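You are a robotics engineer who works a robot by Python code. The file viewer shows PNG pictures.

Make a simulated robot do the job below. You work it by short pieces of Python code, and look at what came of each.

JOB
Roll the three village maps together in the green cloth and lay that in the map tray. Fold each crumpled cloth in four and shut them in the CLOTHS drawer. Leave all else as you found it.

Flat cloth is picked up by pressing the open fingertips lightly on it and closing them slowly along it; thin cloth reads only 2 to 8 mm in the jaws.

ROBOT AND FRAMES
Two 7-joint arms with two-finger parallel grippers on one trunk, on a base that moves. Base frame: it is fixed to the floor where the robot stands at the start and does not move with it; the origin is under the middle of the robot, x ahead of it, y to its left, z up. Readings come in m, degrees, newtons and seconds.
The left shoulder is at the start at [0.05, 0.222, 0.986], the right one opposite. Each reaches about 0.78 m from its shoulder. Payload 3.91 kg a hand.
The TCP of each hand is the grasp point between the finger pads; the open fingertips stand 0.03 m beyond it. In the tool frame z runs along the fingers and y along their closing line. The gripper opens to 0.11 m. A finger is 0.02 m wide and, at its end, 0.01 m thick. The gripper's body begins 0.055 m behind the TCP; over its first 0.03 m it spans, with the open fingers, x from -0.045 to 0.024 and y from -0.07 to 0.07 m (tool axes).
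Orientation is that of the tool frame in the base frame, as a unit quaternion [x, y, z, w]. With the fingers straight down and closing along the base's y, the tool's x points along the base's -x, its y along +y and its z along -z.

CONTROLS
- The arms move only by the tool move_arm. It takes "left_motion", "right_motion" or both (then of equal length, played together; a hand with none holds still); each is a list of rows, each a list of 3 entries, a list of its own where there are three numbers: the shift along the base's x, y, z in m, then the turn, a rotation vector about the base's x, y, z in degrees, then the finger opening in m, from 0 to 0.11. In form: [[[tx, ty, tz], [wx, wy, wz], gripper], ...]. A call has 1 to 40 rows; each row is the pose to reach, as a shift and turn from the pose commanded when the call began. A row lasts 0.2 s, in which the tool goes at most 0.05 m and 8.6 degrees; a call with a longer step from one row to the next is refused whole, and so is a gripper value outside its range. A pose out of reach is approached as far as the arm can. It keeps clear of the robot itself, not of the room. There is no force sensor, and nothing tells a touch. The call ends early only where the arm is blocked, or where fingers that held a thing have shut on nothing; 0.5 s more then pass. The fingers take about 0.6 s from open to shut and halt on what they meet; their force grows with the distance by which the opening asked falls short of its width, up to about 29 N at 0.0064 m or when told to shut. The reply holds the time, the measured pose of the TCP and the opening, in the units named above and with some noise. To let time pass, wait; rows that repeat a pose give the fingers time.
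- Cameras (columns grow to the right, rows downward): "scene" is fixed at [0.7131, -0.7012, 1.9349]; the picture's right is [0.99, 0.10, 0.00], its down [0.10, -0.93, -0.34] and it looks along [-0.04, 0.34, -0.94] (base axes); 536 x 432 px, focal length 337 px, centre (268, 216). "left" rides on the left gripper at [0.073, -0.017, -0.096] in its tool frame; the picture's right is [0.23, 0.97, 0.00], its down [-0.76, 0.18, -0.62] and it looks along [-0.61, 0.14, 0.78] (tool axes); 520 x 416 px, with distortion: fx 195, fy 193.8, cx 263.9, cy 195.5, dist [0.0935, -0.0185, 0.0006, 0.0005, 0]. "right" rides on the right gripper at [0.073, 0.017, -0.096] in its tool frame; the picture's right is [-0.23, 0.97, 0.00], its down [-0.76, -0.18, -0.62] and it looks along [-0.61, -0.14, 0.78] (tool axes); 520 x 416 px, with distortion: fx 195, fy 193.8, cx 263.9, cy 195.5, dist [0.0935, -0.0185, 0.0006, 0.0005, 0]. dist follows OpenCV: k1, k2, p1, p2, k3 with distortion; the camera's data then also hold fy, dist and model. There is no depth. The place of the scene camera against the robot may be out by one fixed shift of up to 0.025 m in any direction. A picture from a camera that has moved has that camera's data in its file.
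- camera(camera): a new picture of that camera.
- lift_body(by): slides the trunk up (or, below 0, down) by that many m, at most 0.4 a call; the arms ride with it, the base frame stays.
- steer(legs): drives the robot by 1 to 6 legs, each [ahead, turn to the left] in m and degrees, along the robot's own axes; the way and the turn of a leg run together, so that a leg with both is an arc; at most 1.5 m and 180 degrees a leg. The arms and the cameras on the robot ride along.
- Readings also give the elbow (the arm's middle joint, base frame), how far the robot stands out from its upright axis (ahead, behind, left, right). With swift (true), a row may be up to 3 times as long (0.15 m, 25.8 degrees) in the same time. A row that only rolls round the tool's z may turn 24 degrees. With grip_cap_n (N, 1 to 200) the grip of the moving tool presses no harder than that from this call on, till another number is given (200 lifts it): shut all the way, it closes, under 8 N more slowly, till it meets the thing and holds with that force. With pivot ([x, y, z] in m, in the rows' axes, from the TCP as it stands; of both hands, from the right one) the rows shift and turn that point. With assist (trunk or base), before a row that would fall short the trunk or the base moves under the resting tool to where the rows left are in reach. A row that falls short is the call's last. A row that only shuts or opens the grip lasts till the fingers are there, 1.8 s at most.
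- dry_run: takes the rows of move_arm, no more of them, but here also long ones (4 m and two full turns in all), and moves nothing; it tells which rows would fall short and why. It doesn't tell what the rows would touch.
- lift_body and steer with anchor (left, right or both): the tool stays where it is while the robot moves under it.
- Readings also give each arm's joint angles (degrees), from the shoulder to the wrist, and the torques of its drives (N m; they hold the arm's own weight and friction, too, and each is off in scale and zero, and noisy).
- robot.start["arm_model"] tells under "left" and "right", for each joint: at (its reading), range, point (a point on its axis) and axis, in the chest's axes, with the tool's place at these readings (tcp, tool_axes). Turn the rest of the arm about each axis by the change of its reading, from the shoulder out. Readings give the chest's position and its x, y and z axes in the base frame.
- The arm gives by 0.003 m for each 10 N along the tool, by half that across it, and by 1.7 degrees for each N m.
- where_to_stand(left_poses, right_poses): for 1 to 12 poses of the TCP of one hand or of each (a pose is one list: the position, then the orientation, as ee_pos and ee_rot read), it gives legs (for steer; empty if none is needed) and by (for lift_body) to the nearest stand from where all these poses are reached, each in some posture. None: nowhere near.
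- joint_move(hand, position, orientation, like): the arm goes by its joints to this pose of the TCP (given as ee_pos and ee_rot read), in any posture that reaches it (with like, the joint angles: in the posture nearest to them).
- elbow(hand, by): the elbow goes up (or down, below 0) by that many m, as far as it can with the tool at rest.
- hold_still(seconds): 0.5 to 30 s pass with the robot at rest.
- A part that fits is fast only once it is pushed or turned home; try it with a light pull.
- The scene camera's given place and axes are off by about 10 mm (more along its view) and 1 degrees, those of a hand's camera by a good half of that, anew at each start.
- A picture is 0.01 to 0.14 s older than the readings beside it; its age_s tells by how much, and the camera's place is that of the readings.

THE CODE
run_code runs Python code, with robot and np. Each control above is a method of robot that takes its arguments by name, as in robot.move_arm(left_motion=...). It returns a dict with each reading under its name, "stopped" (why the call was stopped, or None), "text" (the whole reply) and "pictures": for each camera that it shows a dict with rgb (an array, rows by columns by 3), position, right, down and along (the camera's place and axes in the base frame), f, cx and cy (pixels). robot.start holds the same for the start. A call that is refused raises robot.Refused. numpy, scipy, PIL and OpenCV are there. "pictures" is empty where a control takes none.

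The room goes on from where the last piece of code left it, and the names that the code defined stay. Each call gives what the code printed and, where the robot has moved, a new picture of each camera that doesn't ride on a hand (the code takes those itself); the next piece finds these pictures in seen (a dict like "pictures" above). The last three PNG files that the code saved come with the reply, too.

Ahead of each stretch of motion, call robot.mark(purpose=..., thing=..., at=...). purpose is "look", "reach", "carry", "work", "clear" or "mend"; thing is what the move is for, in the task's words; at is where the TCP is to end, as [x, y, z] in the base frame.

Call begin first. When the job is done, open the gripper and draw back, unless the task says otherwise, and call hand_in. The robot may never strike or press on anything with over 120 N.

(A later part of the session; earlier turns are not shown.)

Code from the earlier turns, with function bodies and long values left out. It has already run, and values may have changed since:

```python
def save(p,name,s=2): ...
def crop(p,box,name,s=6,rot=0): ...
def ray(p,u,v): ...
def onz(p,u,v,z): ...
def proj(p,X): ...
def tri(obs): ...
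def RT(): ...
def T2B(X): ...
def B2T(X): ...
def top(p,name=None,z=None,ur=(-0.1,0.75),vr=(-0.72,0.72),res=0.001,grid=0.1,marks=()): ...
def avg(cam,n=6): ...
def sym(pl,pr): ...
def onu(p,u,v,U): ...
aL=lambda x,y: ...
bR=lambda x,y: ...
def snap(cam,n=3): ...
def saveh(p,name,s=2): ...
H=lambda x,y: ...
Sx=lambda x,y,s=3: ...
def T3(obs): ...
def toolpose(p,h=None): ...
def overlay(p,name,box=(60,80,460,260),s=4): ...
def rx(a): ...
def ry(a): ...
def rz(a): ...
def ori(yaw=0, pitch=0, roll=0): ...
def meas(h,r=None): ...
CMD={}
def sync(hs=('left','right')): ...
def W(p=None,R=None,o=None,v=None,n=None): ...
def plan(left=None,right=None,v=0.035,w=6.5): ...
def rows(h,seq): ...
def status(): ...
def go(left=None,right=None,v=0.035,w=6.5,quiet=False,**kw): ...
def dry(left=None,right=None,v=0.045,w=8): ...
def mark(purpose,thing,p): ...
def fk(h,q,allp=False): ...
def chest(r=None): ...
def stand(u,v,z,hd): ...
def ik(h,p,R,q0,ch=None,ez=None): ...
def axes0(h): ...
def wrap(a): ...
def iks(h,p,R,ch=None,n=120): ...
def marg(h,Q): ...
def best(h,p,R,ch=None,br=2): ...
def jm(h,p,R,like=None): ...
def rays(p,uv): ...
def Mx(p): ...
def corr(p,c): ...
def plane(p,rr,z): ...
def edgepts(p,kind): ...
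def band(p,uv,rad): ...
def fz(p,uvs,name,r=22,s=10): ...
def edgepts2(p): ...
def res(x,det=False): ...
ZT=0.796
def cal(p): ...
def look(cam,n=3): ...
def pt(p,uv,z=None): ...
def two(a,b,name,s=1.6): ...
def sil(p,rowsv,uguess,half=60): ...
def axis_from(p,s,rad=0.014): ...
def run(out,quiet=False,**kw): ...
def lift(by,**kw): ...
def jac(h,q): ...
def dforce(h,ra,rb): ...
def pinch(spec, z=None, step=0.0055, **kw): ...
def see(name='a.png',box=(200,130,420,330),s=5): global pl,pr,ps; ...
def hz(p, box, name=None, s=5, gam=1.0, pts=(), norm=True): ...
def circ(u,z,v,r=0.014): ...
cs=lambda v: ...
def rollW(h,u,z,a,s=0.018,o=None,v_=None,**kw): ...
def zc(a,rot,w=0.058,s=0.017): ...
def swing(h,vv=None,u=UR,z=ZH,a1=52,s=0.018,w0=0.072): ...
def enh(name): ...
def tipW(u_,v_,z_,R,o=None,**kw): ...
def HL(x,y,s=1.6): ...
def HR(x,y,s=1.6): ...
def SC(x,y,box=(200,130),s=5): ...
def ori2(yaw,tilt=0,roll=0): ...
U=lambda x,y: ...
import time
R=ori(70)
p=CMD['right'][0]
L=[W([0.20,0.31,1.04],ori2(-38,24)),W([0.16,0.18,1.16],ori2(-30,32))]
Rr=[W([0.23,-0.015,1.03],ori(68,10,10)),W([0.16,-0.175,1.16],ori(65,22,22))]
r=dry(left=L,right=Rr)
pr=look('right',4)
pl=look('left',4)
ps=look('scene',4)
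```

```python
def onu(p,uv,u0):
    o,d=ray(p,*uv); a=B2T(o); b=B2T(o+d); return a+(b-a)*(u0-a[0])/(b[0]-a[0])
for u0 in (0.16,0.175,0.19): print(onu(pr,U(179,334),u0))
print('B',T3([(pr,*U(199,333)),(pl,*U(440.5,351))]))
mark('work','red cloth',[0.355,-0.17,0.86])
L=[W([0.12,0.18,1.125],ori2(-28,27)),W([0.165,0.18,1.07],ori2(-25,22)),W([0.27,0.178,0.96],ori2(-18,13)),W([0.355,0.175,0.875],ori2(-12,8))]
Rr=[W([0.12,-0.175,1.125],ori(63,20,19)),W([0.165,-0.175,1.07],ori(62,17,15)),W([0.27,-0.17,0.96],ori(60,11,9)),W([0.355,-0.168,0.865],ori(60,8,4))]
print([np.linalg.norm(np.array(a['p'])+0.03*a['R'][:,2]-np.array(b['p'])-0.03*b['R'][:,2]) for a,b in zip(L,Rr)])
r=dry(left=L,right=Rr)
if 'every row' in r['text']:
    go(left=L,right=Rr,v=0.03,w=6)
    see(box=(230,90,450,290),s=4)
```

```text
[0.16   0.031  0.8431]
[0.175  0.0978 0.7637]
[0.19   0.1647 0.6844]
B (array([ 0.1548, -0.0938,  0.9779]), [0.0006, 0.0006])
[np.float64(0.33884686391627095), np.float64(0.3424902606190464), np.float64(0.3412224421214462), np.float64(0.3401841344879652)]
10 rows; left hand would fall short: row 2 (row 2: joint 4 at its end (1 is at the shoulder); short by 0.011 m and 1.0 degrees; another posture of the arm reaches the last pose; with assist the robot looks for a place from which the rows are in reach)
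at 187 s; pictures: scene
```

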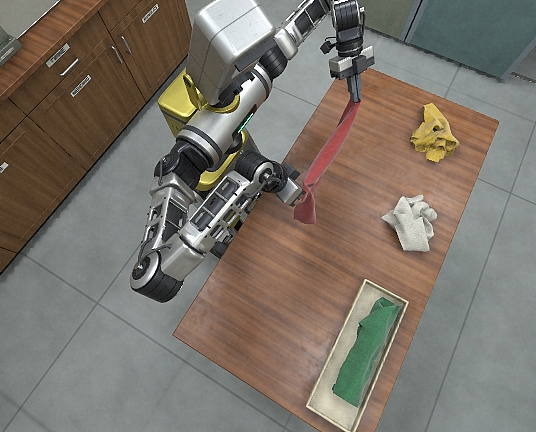

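```python
mark('work','red cloth',[0.36,-0.168,0.89])
L=[W([0.155,0.18,1.125],ori2(-28,25)),W([0.195,0.18,1.07],ori2(-25,20)),W([0.285,0.178,0.975],ori2(-18,13)),W([0.36,0.175,0.90],ori2(-12,10))]
Rr=[W([0.155,-0.175,1.125],ori(63,19,19)),W([0.195,-0.175,1.07],ori(62,16,15)),W([0.285,-0.17,0.975],ori(60,11,9)),W([0.36,-0.168,0.89],ori(60,10,4))]
r=dry(left=L,right=Rr)
if 'every row' in r['text']:
    go(left=L,right=Rr,v=0.03,w=6)
    see(box=(230,90,450,290),s=4)
    top(ps,'t.png',z=ZT+0.005,ur=(0.0,0.45),vr=(-0.3,0.3),res=0.0006,grid=0.05)
```

```text
9 rows; every row is in reach
left [0.3596 0.1754 0.9006] err mm [-0.4  0.4  0.6] deg 0.1 open 0.0024 q [97.4, 45.7, -113.8, 89.4, 89.9, -63.2, 33.7] el [0.11 0.36 1.18]
right [ 0.3595 -0.1676  0.8912] err mm [-0.5  0.4  1.2] deg 0.3 open 0.0024 q [91.1, 24.5, -106.6, 81.7, 87.2, -65.5, -3.4] el [ 0.15 -0.4   1.16]
t 189.9 stopped None chest [-0.1677 -0.0584  1.1556]
at 190 s; pictures: scene, a.png, s.png, t.png
```

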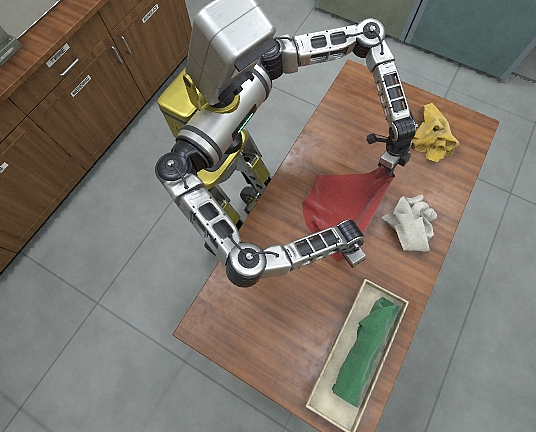

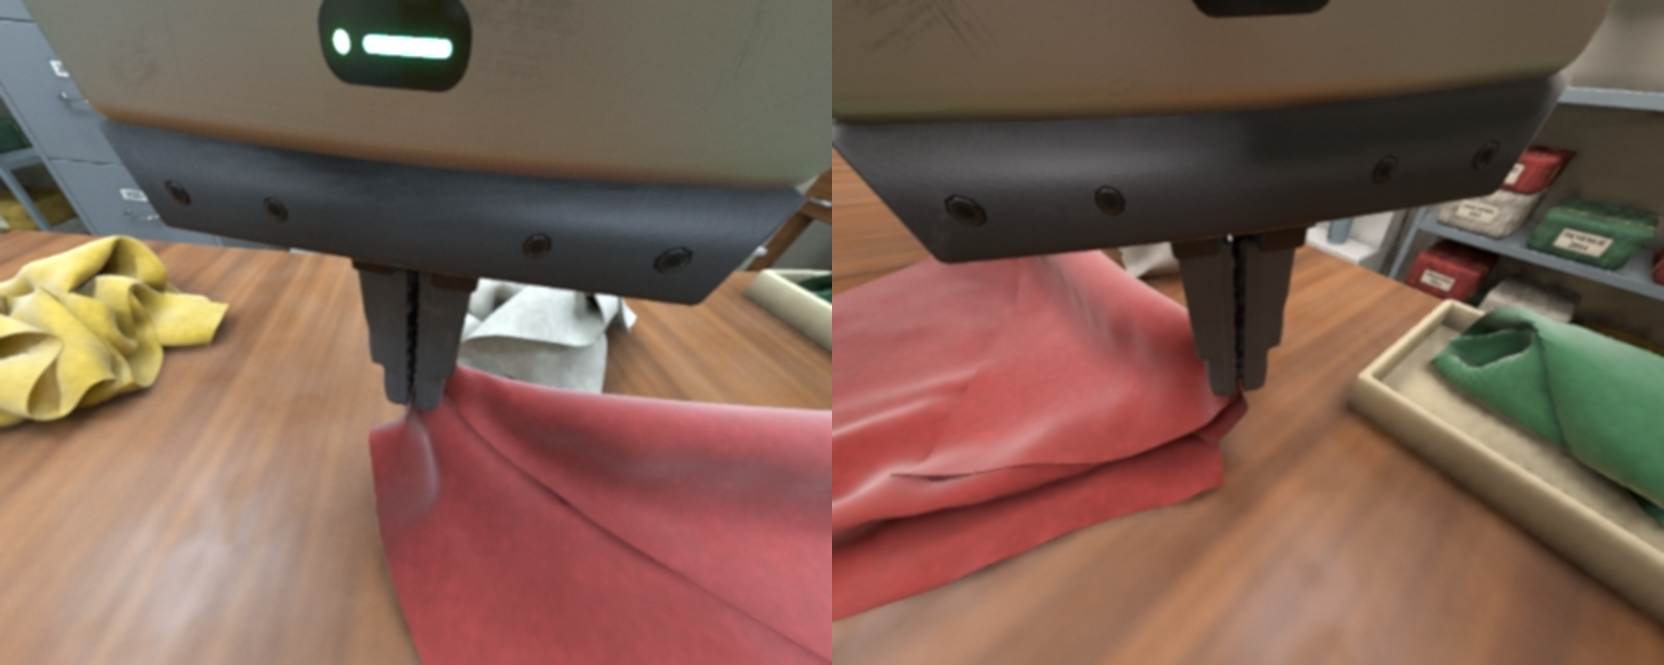

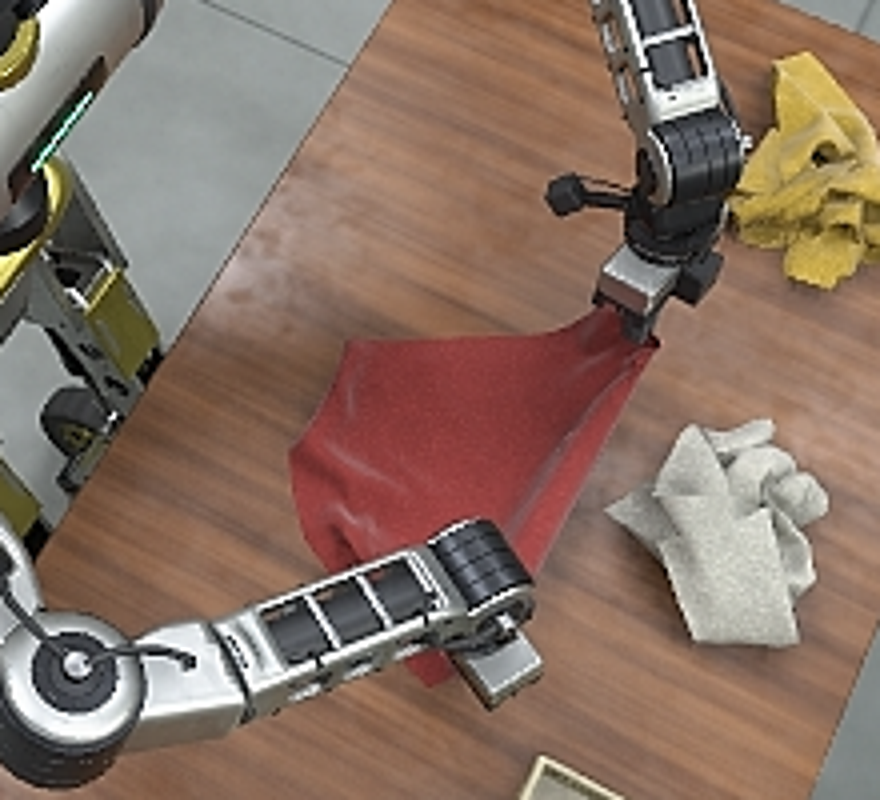

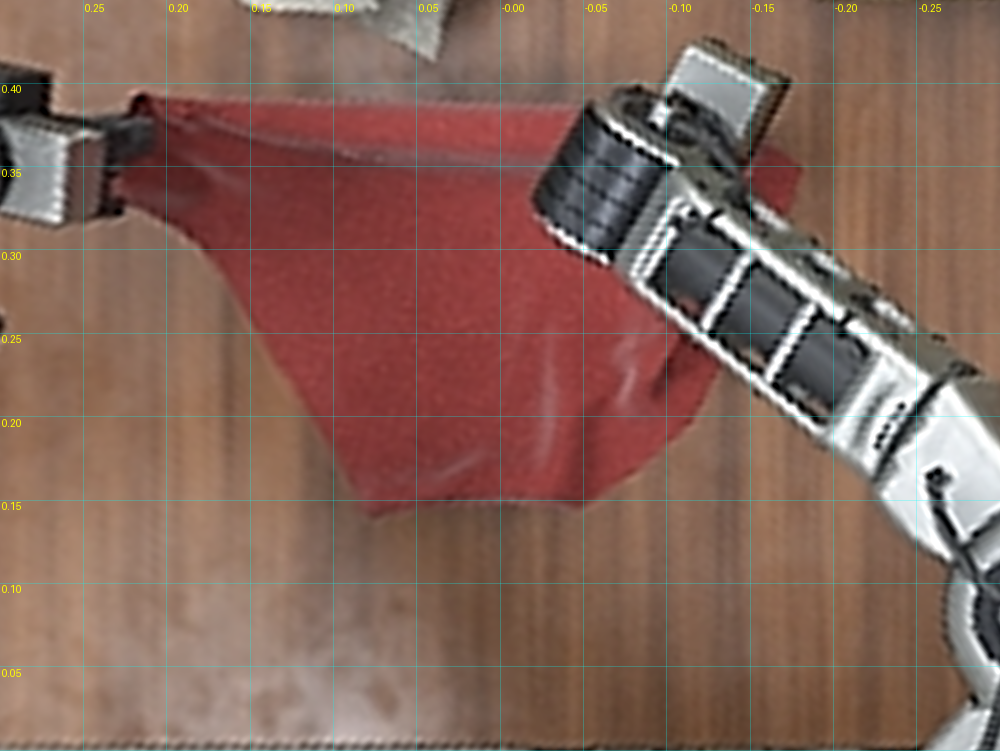

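```python
ps=look('scene',10)
hz(ps,(290,155,400,270),'s.png',s=9,gam=0.8)
pr=look('right',6); hz(pr,(0,140,300,416),'h.png',s=3,gam=0.9)
```

```text
at 190 s; pictures: s.png, h.png
```

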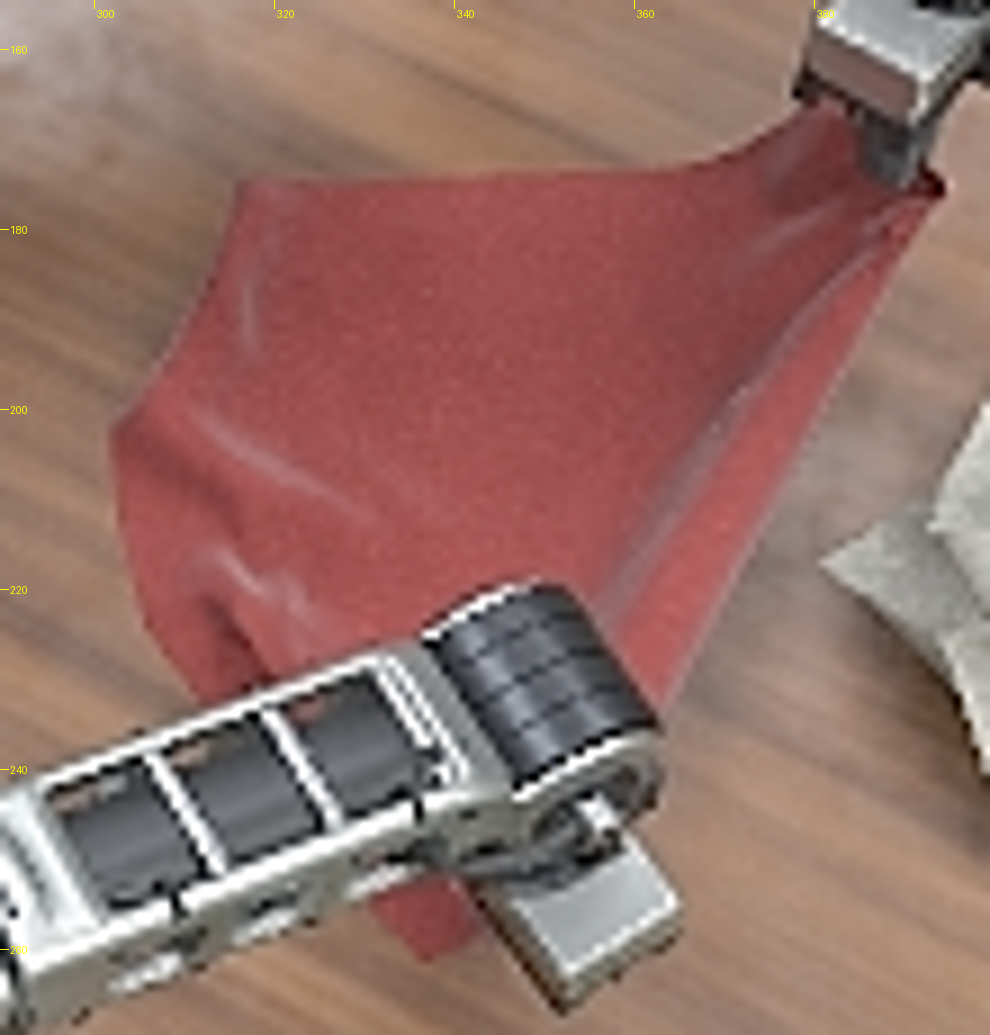

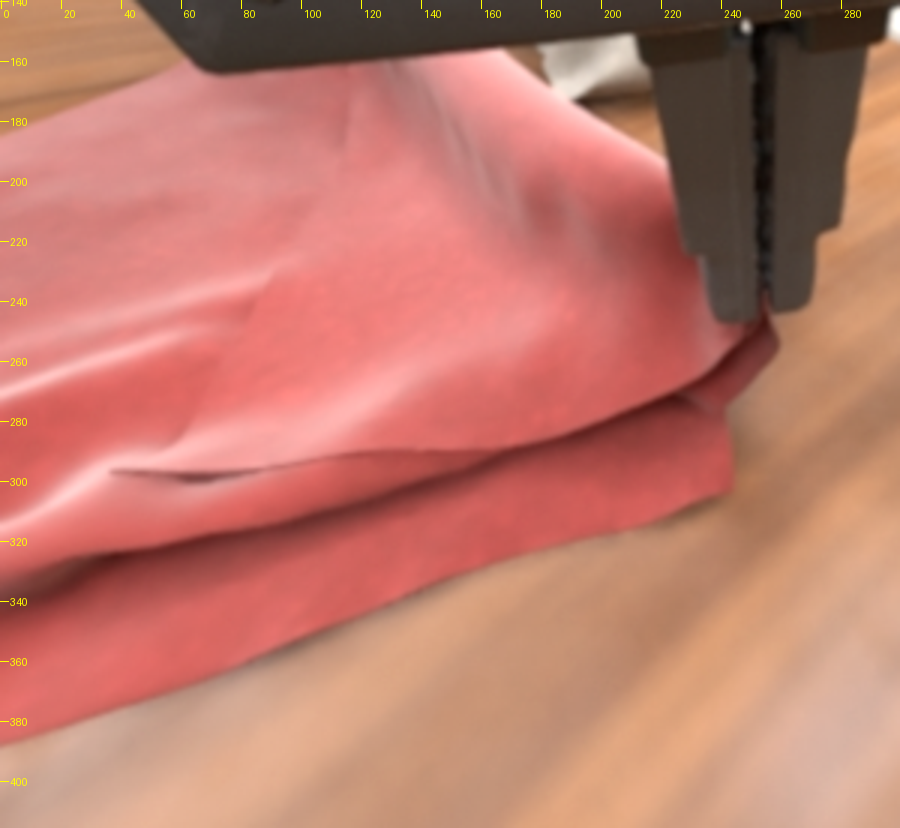

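```python
mark('mend','red cloth',[0.365,-0.168,0.93])
def LR(u,z,t,dv=0.0):
    return tipW(u,0.17+dv,z,ori2(-22,t)),tipW(u,-0.168+dv,z,ori(62,t*0.8,t*0.6))
pts=[(0.29,1.0,15),(0.19,1.125,22),(0.135,1.15,22),(0.18,1.125,20),(0.28,1.06,16),(0.36,0.97,12),(0.375,0.91,10)]
L=[LR(*p)[0] for p in pts]; Rr=[LR(*p)[1] for p in pts]
r=dry(left=L,right=Rr)
if 'every row' in r['text']:
    go(left=L,right=Rr,v=0.032,w=6)
    see(box=(230,90,450,290),s=4)
    top(ps,'t.png',z=ZT+0.005,ur=(0.0,0.45),vr=(-0.3,0.3),res=0.0006,grid=0.05)
```

```text
19 rows; every row is in reach
left [0.3699 0.1719 0.9397] err mm [-0.3 -0.   0.2] deg 0.3 open 0.0024 q [100.1, 45.4, -110.5, 87.2, 94.3, -67.8, 20.1] el [0.11 0.35 1.19]
right [ 0.3707 -0.1702  0.9402] err mm [-0.1  0.9  0.7] deg 0.5 open 0.0024 q [95.1, 24.7, -103.5, 78.3, 94.7, -70.6, -11.4] el [ 0.15 -0.4   1.18]
t 195.1 stopped None chest [-0.1676 -0.0582  1.1555]
at 195 s; pictures: scene, a.png, s.png, t.png
```

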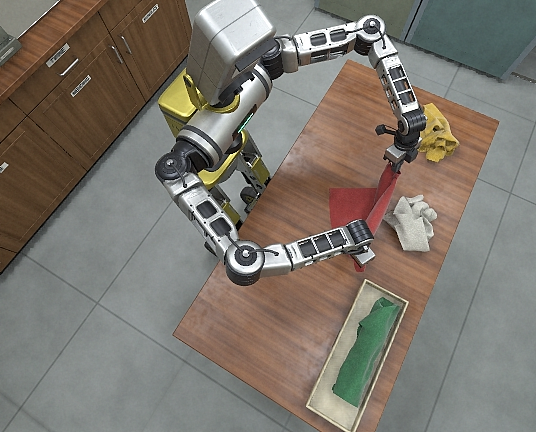

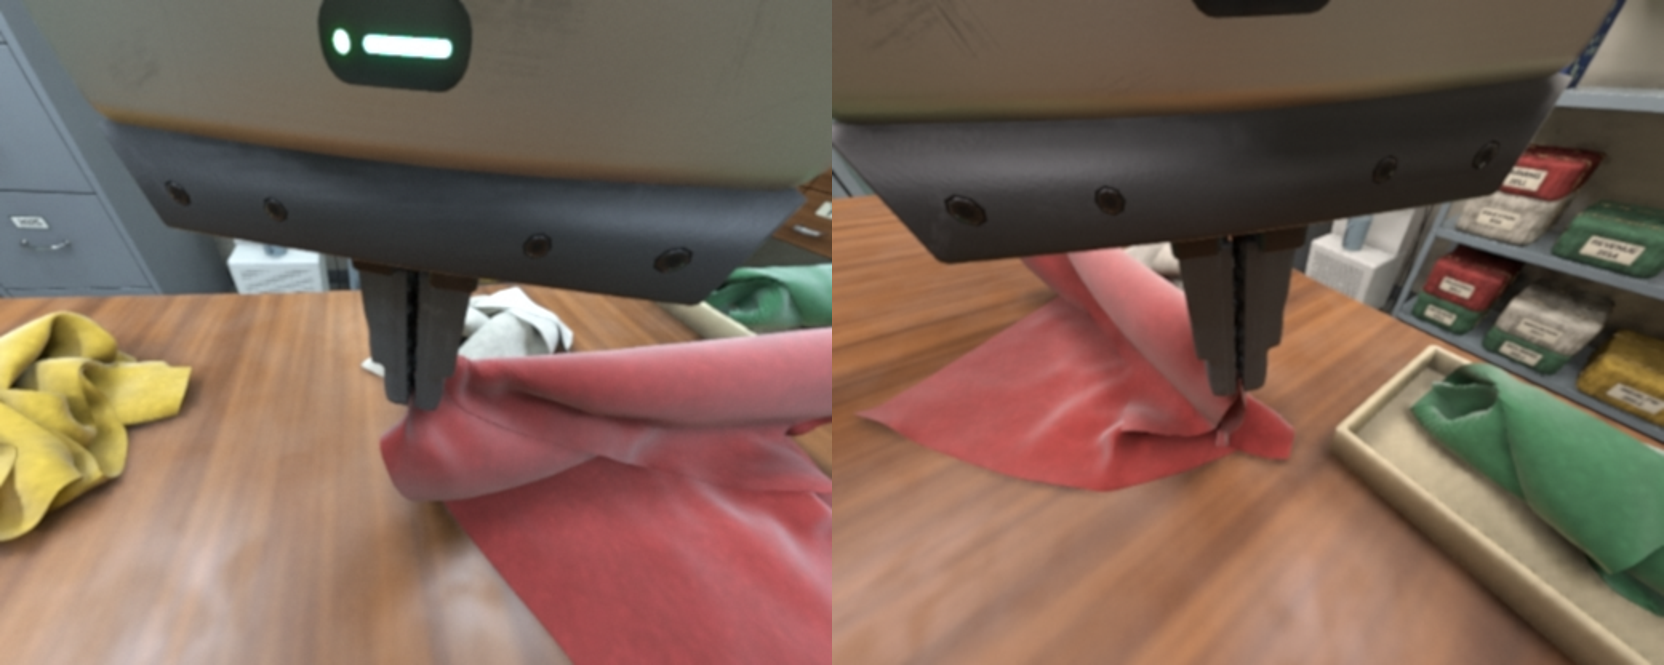

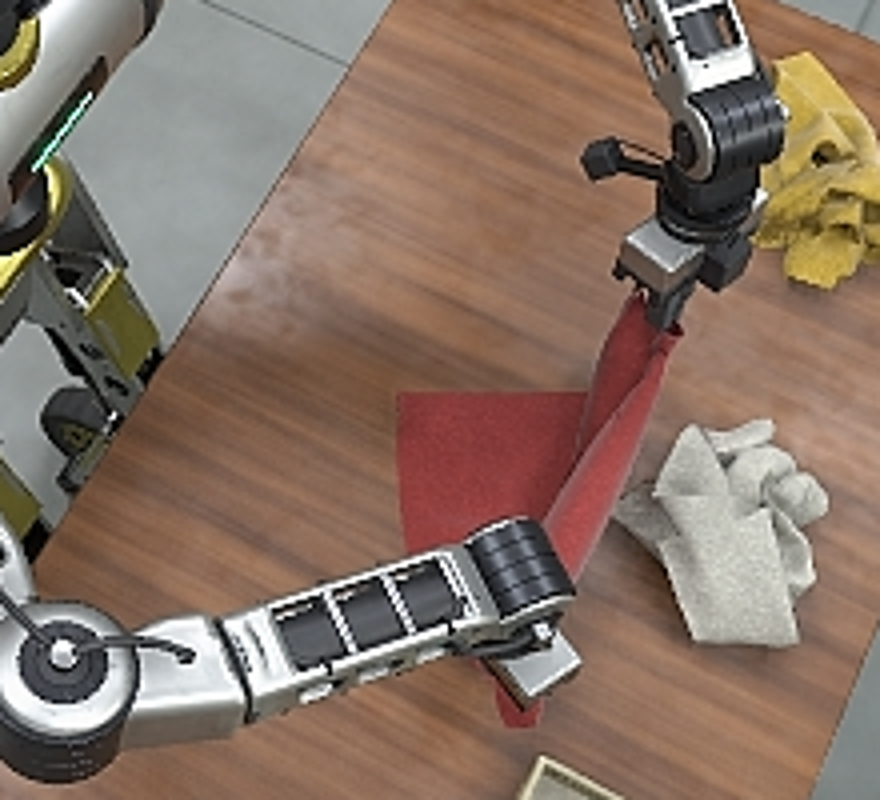

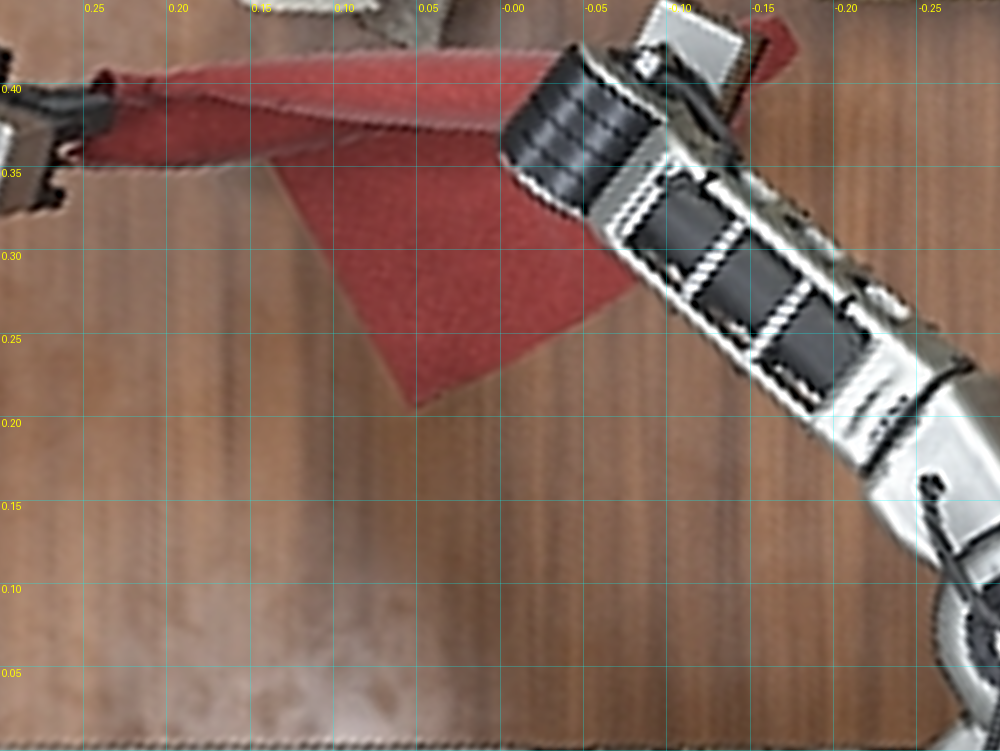

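```python
mark('clear','red cloth',[0.385,-0.16,0.89])
R=ori(74)
go(right=[tipW(0.385,-0.155,0.865,ori(64,8,4))],quiet=True)
mark('reach','second corner of the red cloth',[0.23,0.044,0.831])
go(right=[W(o=0.034,n=2),tipW(0.33,-0.10,0.905,ori(68,4,2),0.034),tipW(0.24,0.02,0.875,R,0.032),tipW(0.228,0.043,0.835,R,0.032)],v=0.04)
pr=look('right',5)
hz(pr,(130,140,390,380),'h.png',s=4,gam=0.9,pts=[np.array([[0.228,0.043,0.799]])+0.016*R[:,1],np.array([[0.228,0.043,0.799]])-0.016*R[:,1]])
top(pr,'t.png',z=ZT+0.003,ur=(0.14,0.34),vr=(-0.04,0.16),res=0.00025,grid=0.02)
```

```text
left [0.3698 0.1718 0.9399] err mm [-0.4 -0.2  0.4] deg 0.3 open 0.0024 q [100.8, 45.3, -111.5, 87.3, 94.8, -67.2, 20.1] el [0.11 0.35 1.19]
right [0.2275 0.0435 0.8661] err mm [-0.5  0.5  1.1] deg 0.4 open 0.0334 q [88.3, -8.9, -107.8, 74.6, 93.4, -72.8, 7.2] el [ 0.17 -0.23  1.14]
t 199.0 stopped None chest [-0.1676 -0.0585  1.1555]
at 199 s; pictures: scene, h.png, t.png
```

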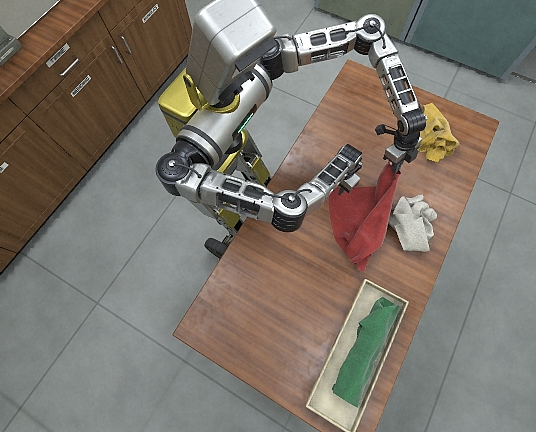

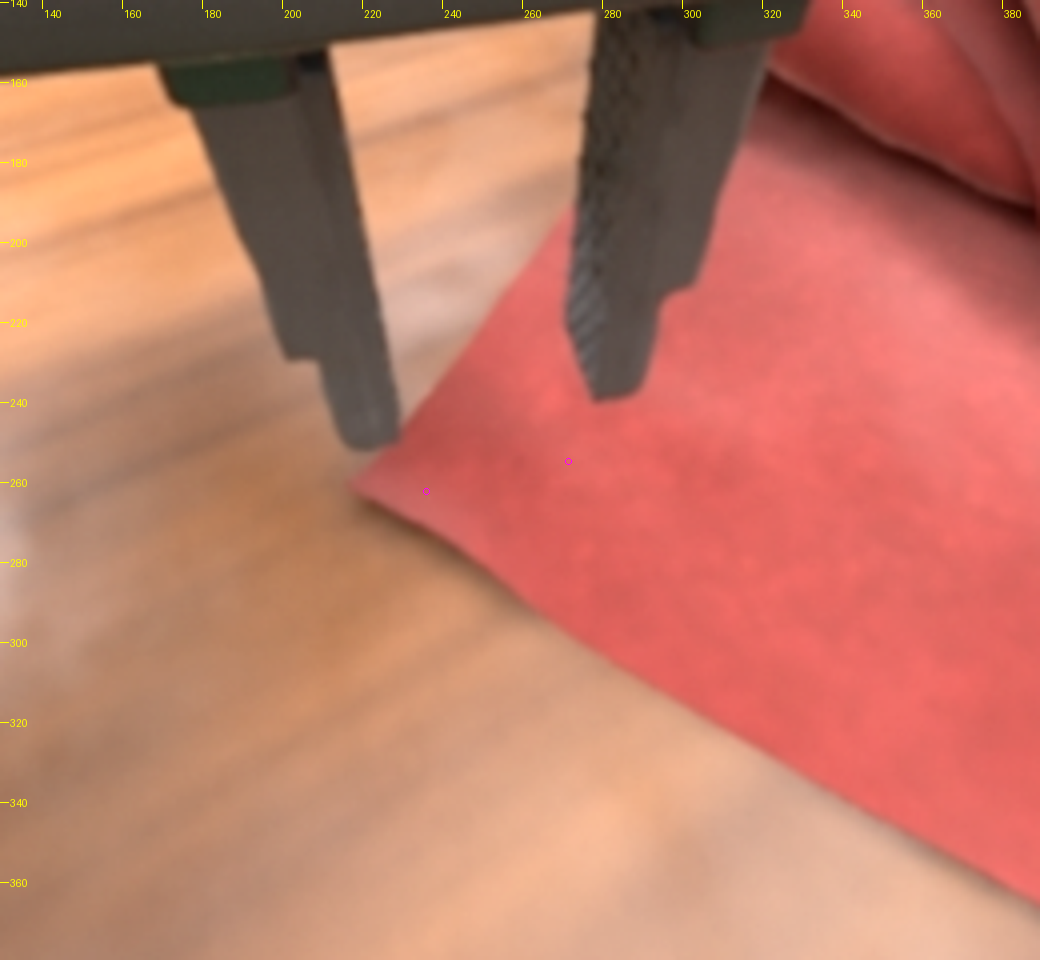

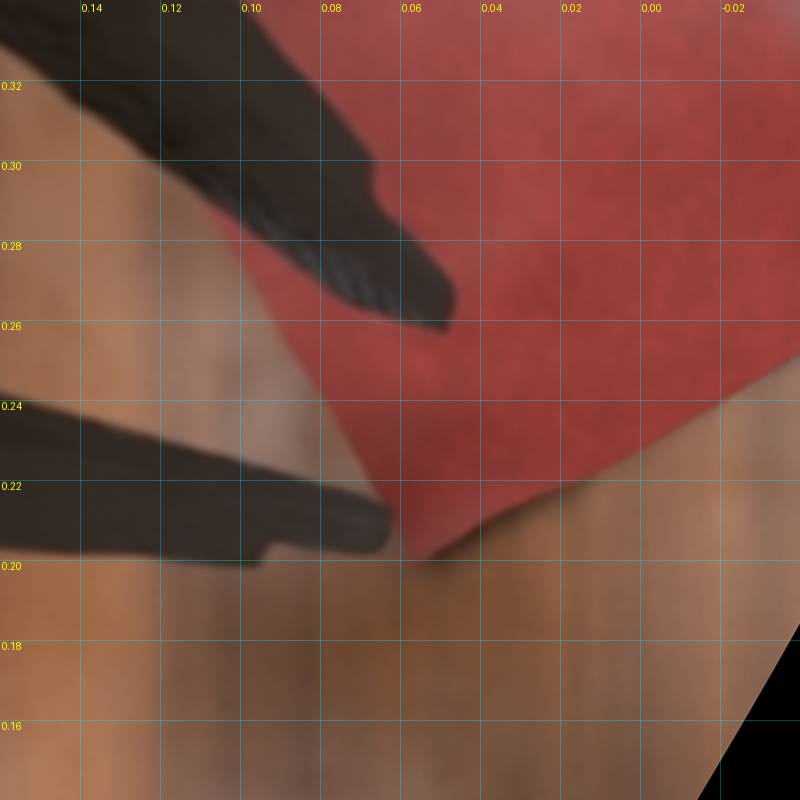

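```python
go(right=[tipW(0.2245,0.047,0.815,R,0.032),tipW(0.2245,0.047,0.7992,R,0.032,v=0.015)],quiet=True)
mark('work','second corner of the red cloth',CMD['right'][0])
pinch({'right':-1},step=0.005)
L=[tipW(0.365,0.16,1.02,ori(-40,18,-3)),tipW(0.345,0.16,1.135,ori(-55,25,-5))]
Rr=[tipW(0.15,0.09,0.97,ori(70,3,14)),tipW(0.075,0.16,1.135,ori(62,5,32))]
r=dry(left=L,right=Rr)
for h,x in (('left',L),('right',Rr)): print(best(h,x[-1]['p'],x[-1]['R']))
```

```text
left [0.3695 0.1719 0.9399] err mm [-0.6 -0.1  0.4] deg 0.3 open 0.0024 q [100.8, 45.3, -111.5, 87.3, 94.8, -67.2, 20.1] el [0.11 0.35 1.19]
right [0.2376 0.0439 0.8312] err mm [-0.4  0.7  2. ] deg 0.5 open 0.0014 q [83.5, -10.1, -109.5, 69.0, 91.0, -70.5, 4.2] el [ 0.17 -0.22  1.12]
t 201.7 stopped None chest [-0.1677 -0.0584  1.1555]
10 rows; every row is in reach
(36, array([ 130.,   52., -109.,  100.,  101.,  -79.,   -7.]), array([0.05, 0.38, 1.28]))
(18, array([134.,  -5., -91., 100., 122., -49.,  41.]), array([ 0.09, -0.24,  1.36]))
at 202 s; pictures: scene
```

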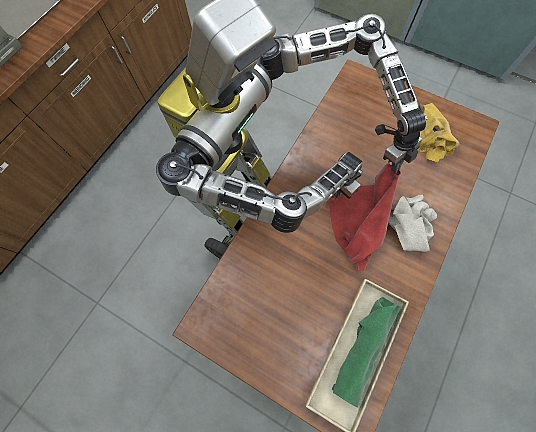

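```python
pr=look('right',5)
hz(pr,(170,170,350,330),'h.png',s=6,gam=0.8)
```

```text
at 202 s; pictures: h.png
```

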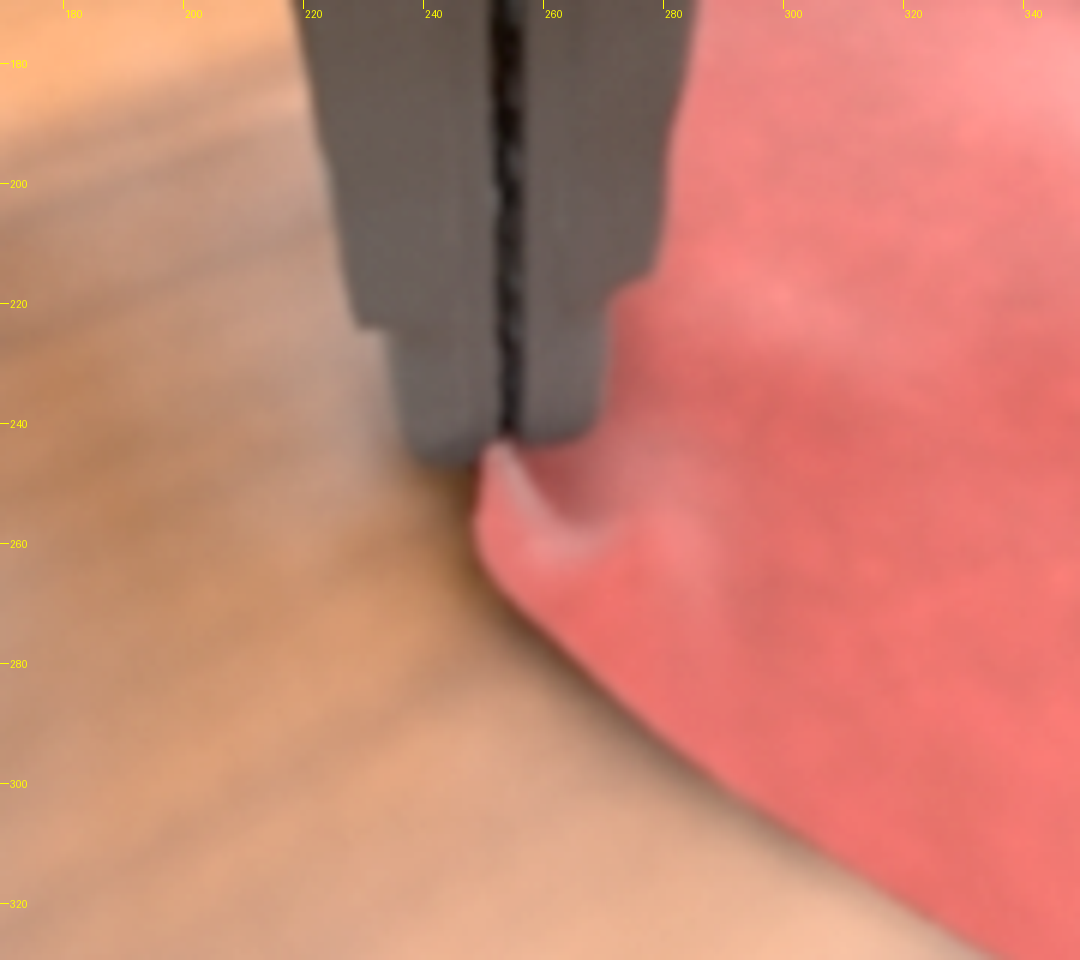

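```python
mark('work','red cloth',[0.075,0.145,1.16])
go(left=L,right=Rr,v=0.033,w=6)
see(box=(250,50,470,250),s=4)
```

```text
left [0.332  0.1627 1.1623] err mm [-0.4  0.   0.2] deg 0.2 open 0.0024 q [124.1, 52.5, -100.3, 100.5, 97.6, -82.9, -6.5] el [0.06 0.38 1.26]
right [0.0724 0.144  1.162 ] err mm [-0.4 -0.1  1.7] deg 0.6 open 0.0000 q [113.1, -8.1, -73.7, 99.5, 99.0, -69.5, 48.8] el [ 0.14 -0.23  1.27]
t 204.6 stopped None chest [-0.1675 -0.0583  1.1545]
at 205 s; pictures: scene, a.png, s.png
```

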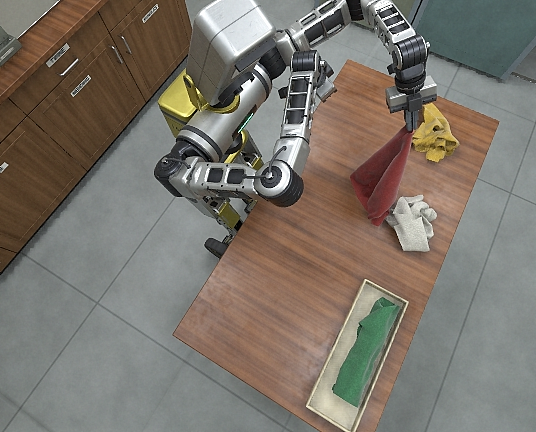

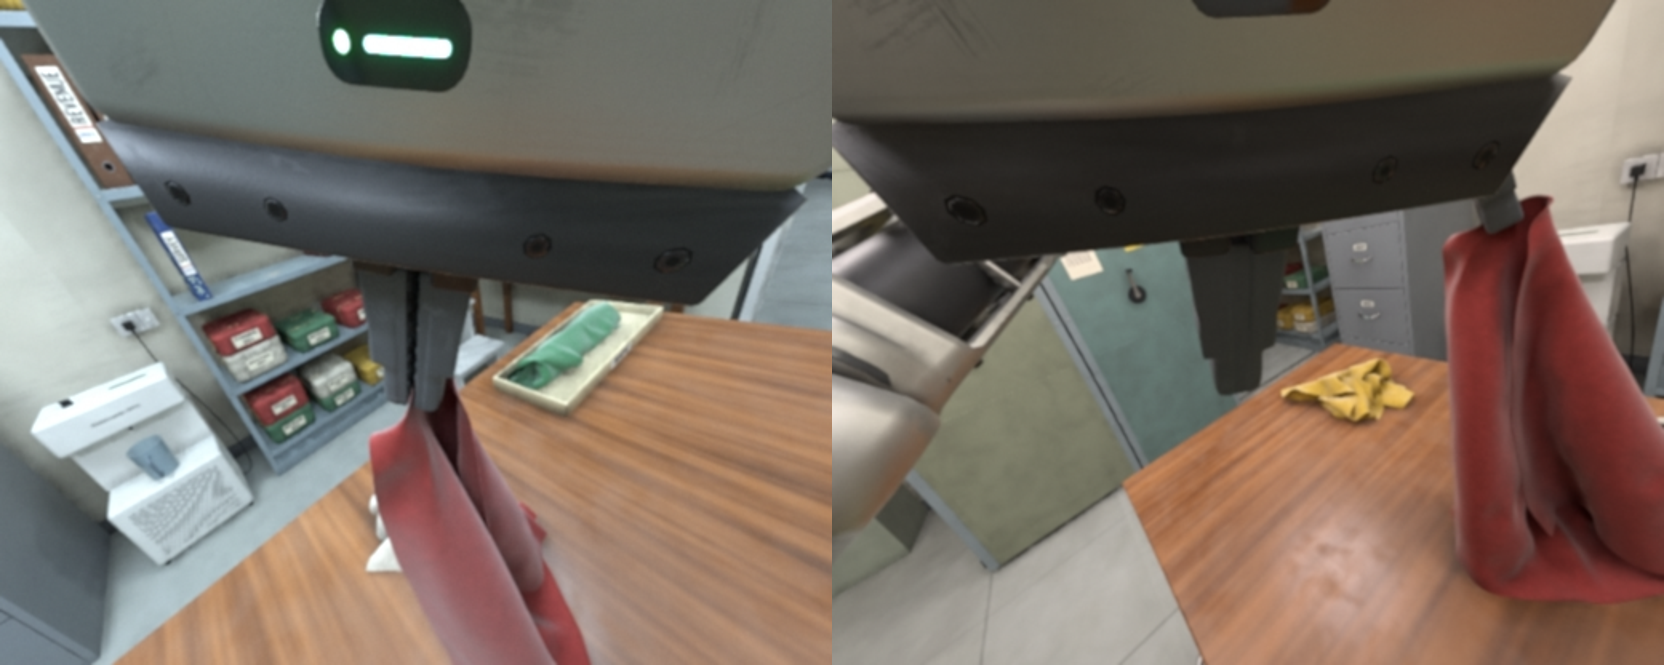

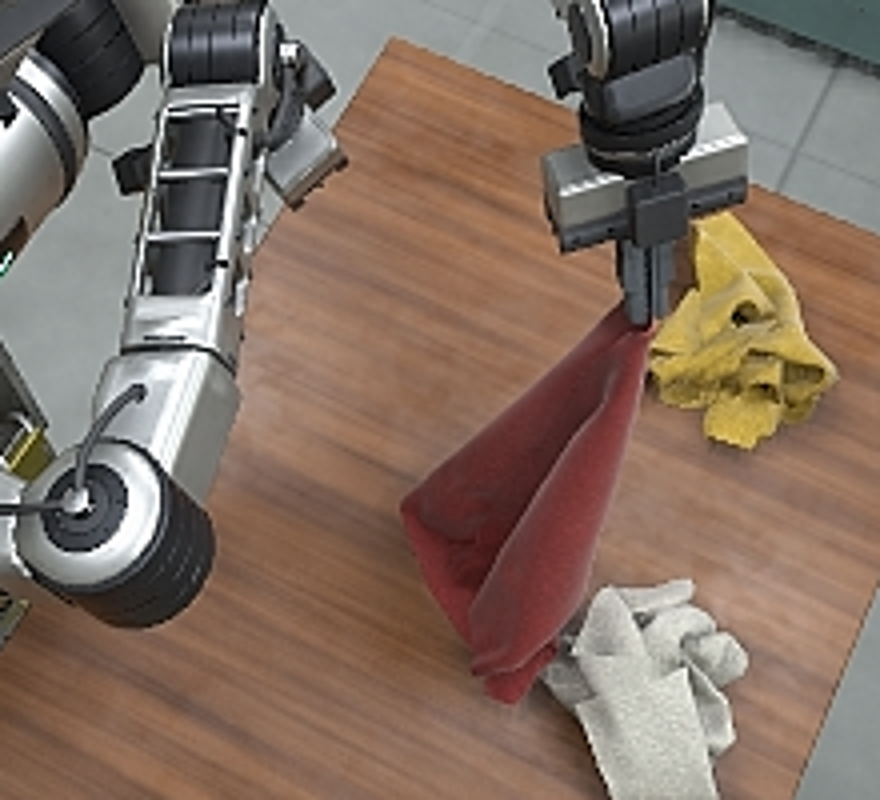

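```python
pr=look('right',8); ps=look('scene',8); pl=look('left',6)
hz(pr,(370,230,520,400),'h.png',s=6,gam=0.7)
hz(ps,(340,140,415,235),'s.png',s=10,gam=0.7)
```

```text
at 206 s; pictures: h.png, s.png
```

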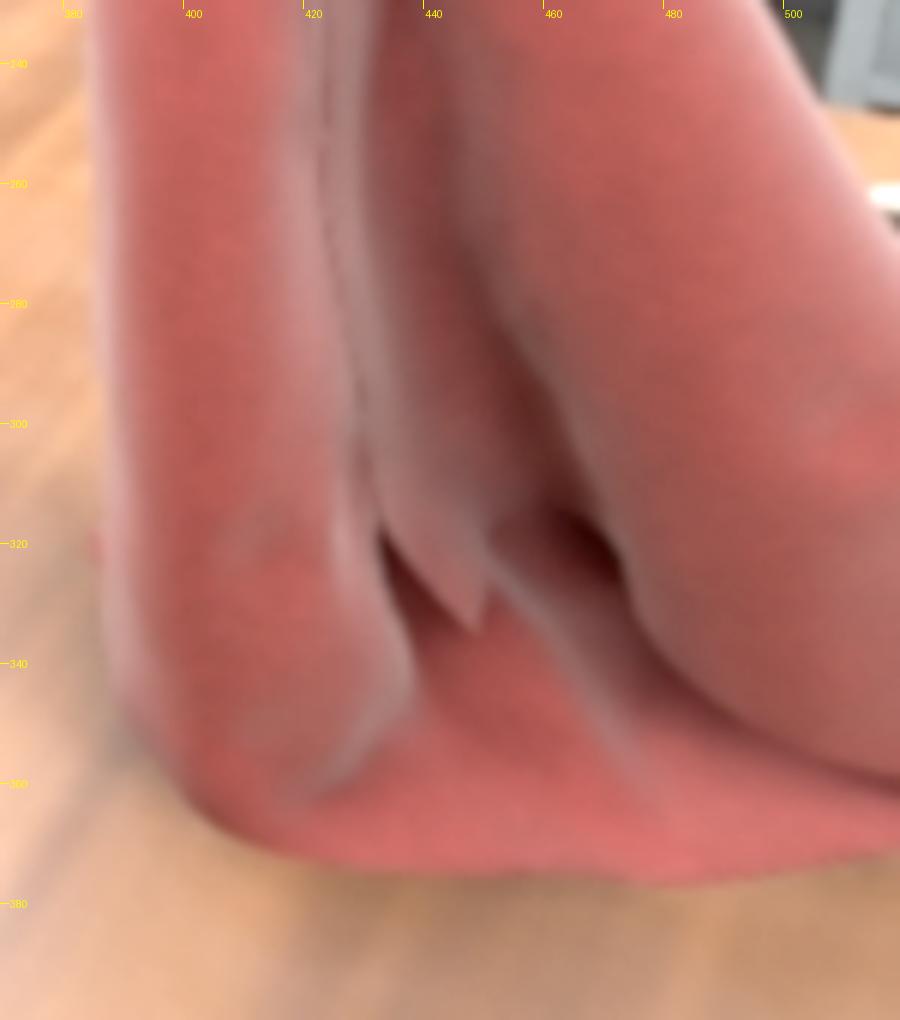

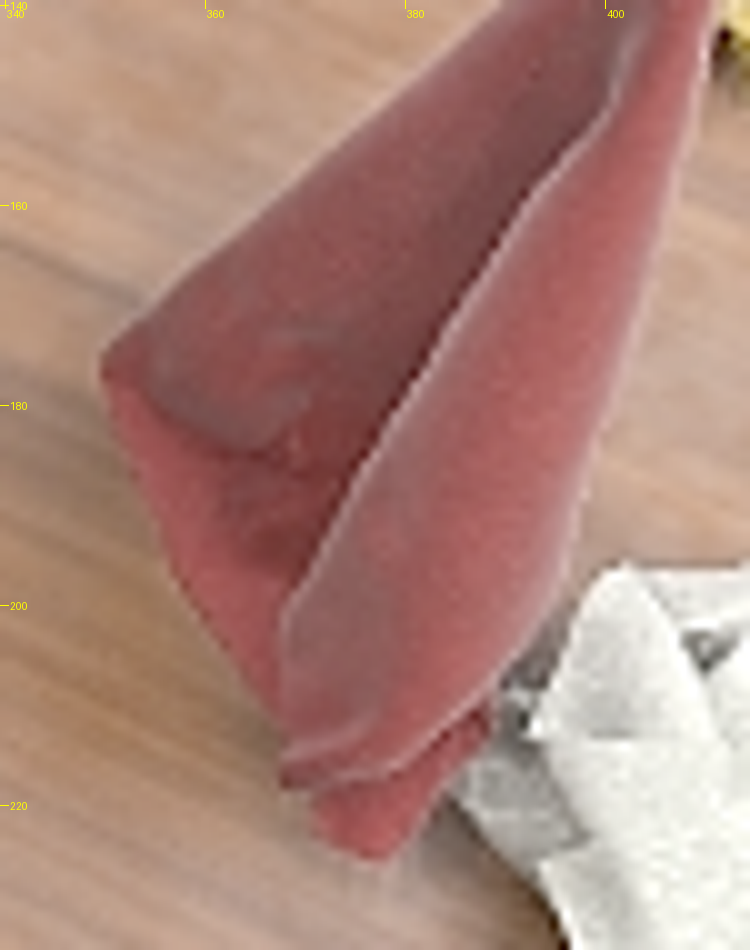

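```python
hz(pl,(220,230,400,416),'h.png',s=5,gam=0.7)
A=CMD['left'][0]+0.03*CMD['left'][1][:,2]
X,e=T3([(pr,*U(448,335)),(ps,369,185)]); print('D',X,e,np.linalg.norm(X-A))
for b in ((367.5,217),(371,223),(377,225),(388,211),(349.5,176)):
    for z in (0.80,0.82): X=pt(ps,b,z); print(b,X,round(np.linalg.norm(X-A),3),np.array([519,415])-proj(pl,T2B(X))[0].round())
```

```text
D [0.3254 0.1174 0.826 ] [0.003, 0.003] 0.3124938568510963
(367.5, 217) [0.3739 0.0177 0.8   ] 0.365 [340. 337.]
(367.5, 217) [0.3725 0.0082 0.82  ] 0.351 [343. 328.]
(371, 223) [0.3937 0.003  0.8   ] 0.373 [334. 325.]
(371, 223) [ 0.3919 -0.0062  0.82  ] 0.359 [337. 316.]
(377, 225) [0.4149 0.0065 0.8   ] 0.375 [324. 319.]
(377, 225) [ 0.4128 -0.0028  0.82  ] 0.361 [327. 311.]
(388, 211) [0.4277 0.0745 0.8   ] 0.355 [299. 339.]
(388, 211) [0.4253 0.064  0.82  ] 0.339 [302. 330.]
(349.5, 176) [0.2496 0.1343 0.8   ] 0.349 [392. 493.]
(349.5, 176) [0.2504 0.1227 0.82  ] 0.331 [396. 476.]
at 206 s; pictures: h.png
```

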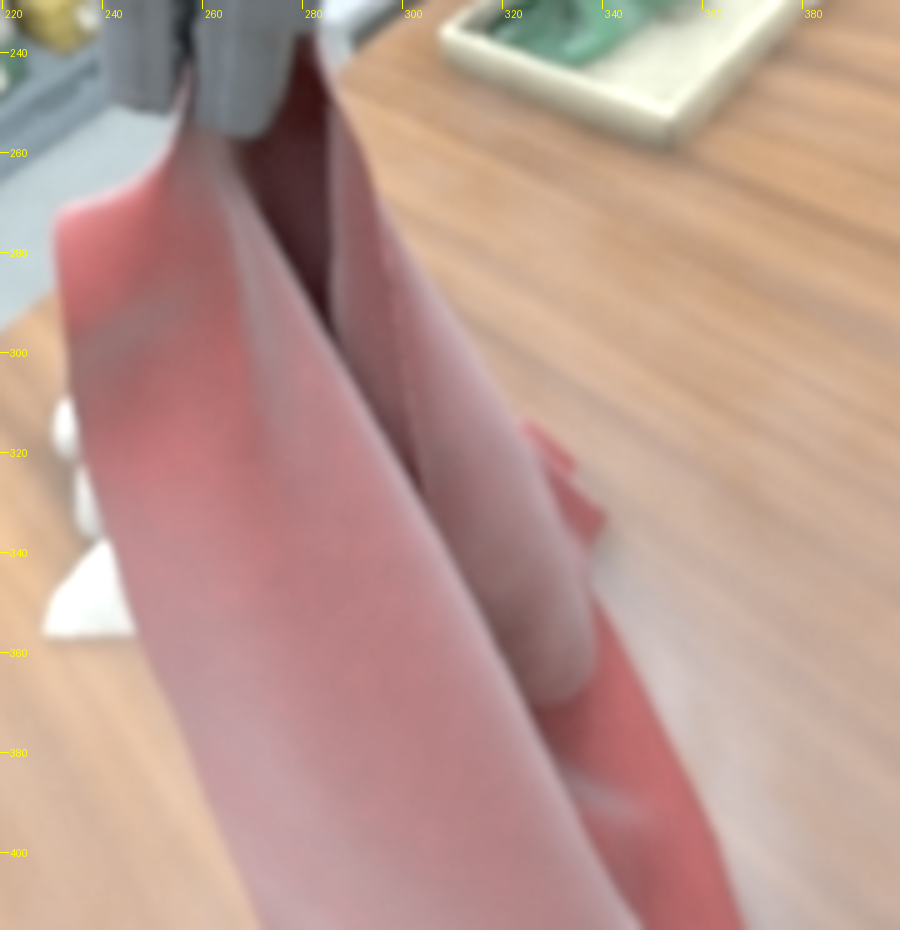

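```python
mark('mend','second corner of the red cloth',[0.28,0.05,0.94])
L=[tipW(0.375,0.235,1.06,ori(-50,22,-3)),tipW(0.405,0.355,0.915,ori(-42,16,0))]
Rr=[tipW(0.14,0.06,1.05,ori(62,5,20),0.03),tipW(0.28,0.05,0.91,ori(62,3,4),0.05)]
r=dry(left=L,right=Rr)
if 'every row' in r['text']:
    go(left=L,right=Rr,v=0.035,w=6)
    pr=look('right',6); pl=look('left',4)
    hz(pr,(80,130,440,400),'h.png',s=3,gam=0.8)
    top(pr,'t.png',z=ZT+0.012,ur=(0.16,0.46),vr=(-0.04,0.30),res=0.0004,grid=0.05)
```

```text
9 rows; every row is in reach
left [0.3961 0.3549 0.9436] err mm [-0.7 -0.1 -0.2] deg 0.3 open 0.0024 q [98.9, 59.4, -109.9, 73.0, 93.9, -64.1, -27.1] el [0.06 0.4  1.18]
right [0.2786 0.0473 0.9402] err mm [ 0.2 -0.6  0.3] deg 0.4 open 0.0499 q [93.4, -7.2, -99.9, 68.8, 95.5, -77.1, 11.5] el [ 0.17 -0.23  1.17]
t 209.0 stopped None chest [-0.1676 -0.0585  1.1553]
at 209 s; pictures: scene, h.png, t.png
```

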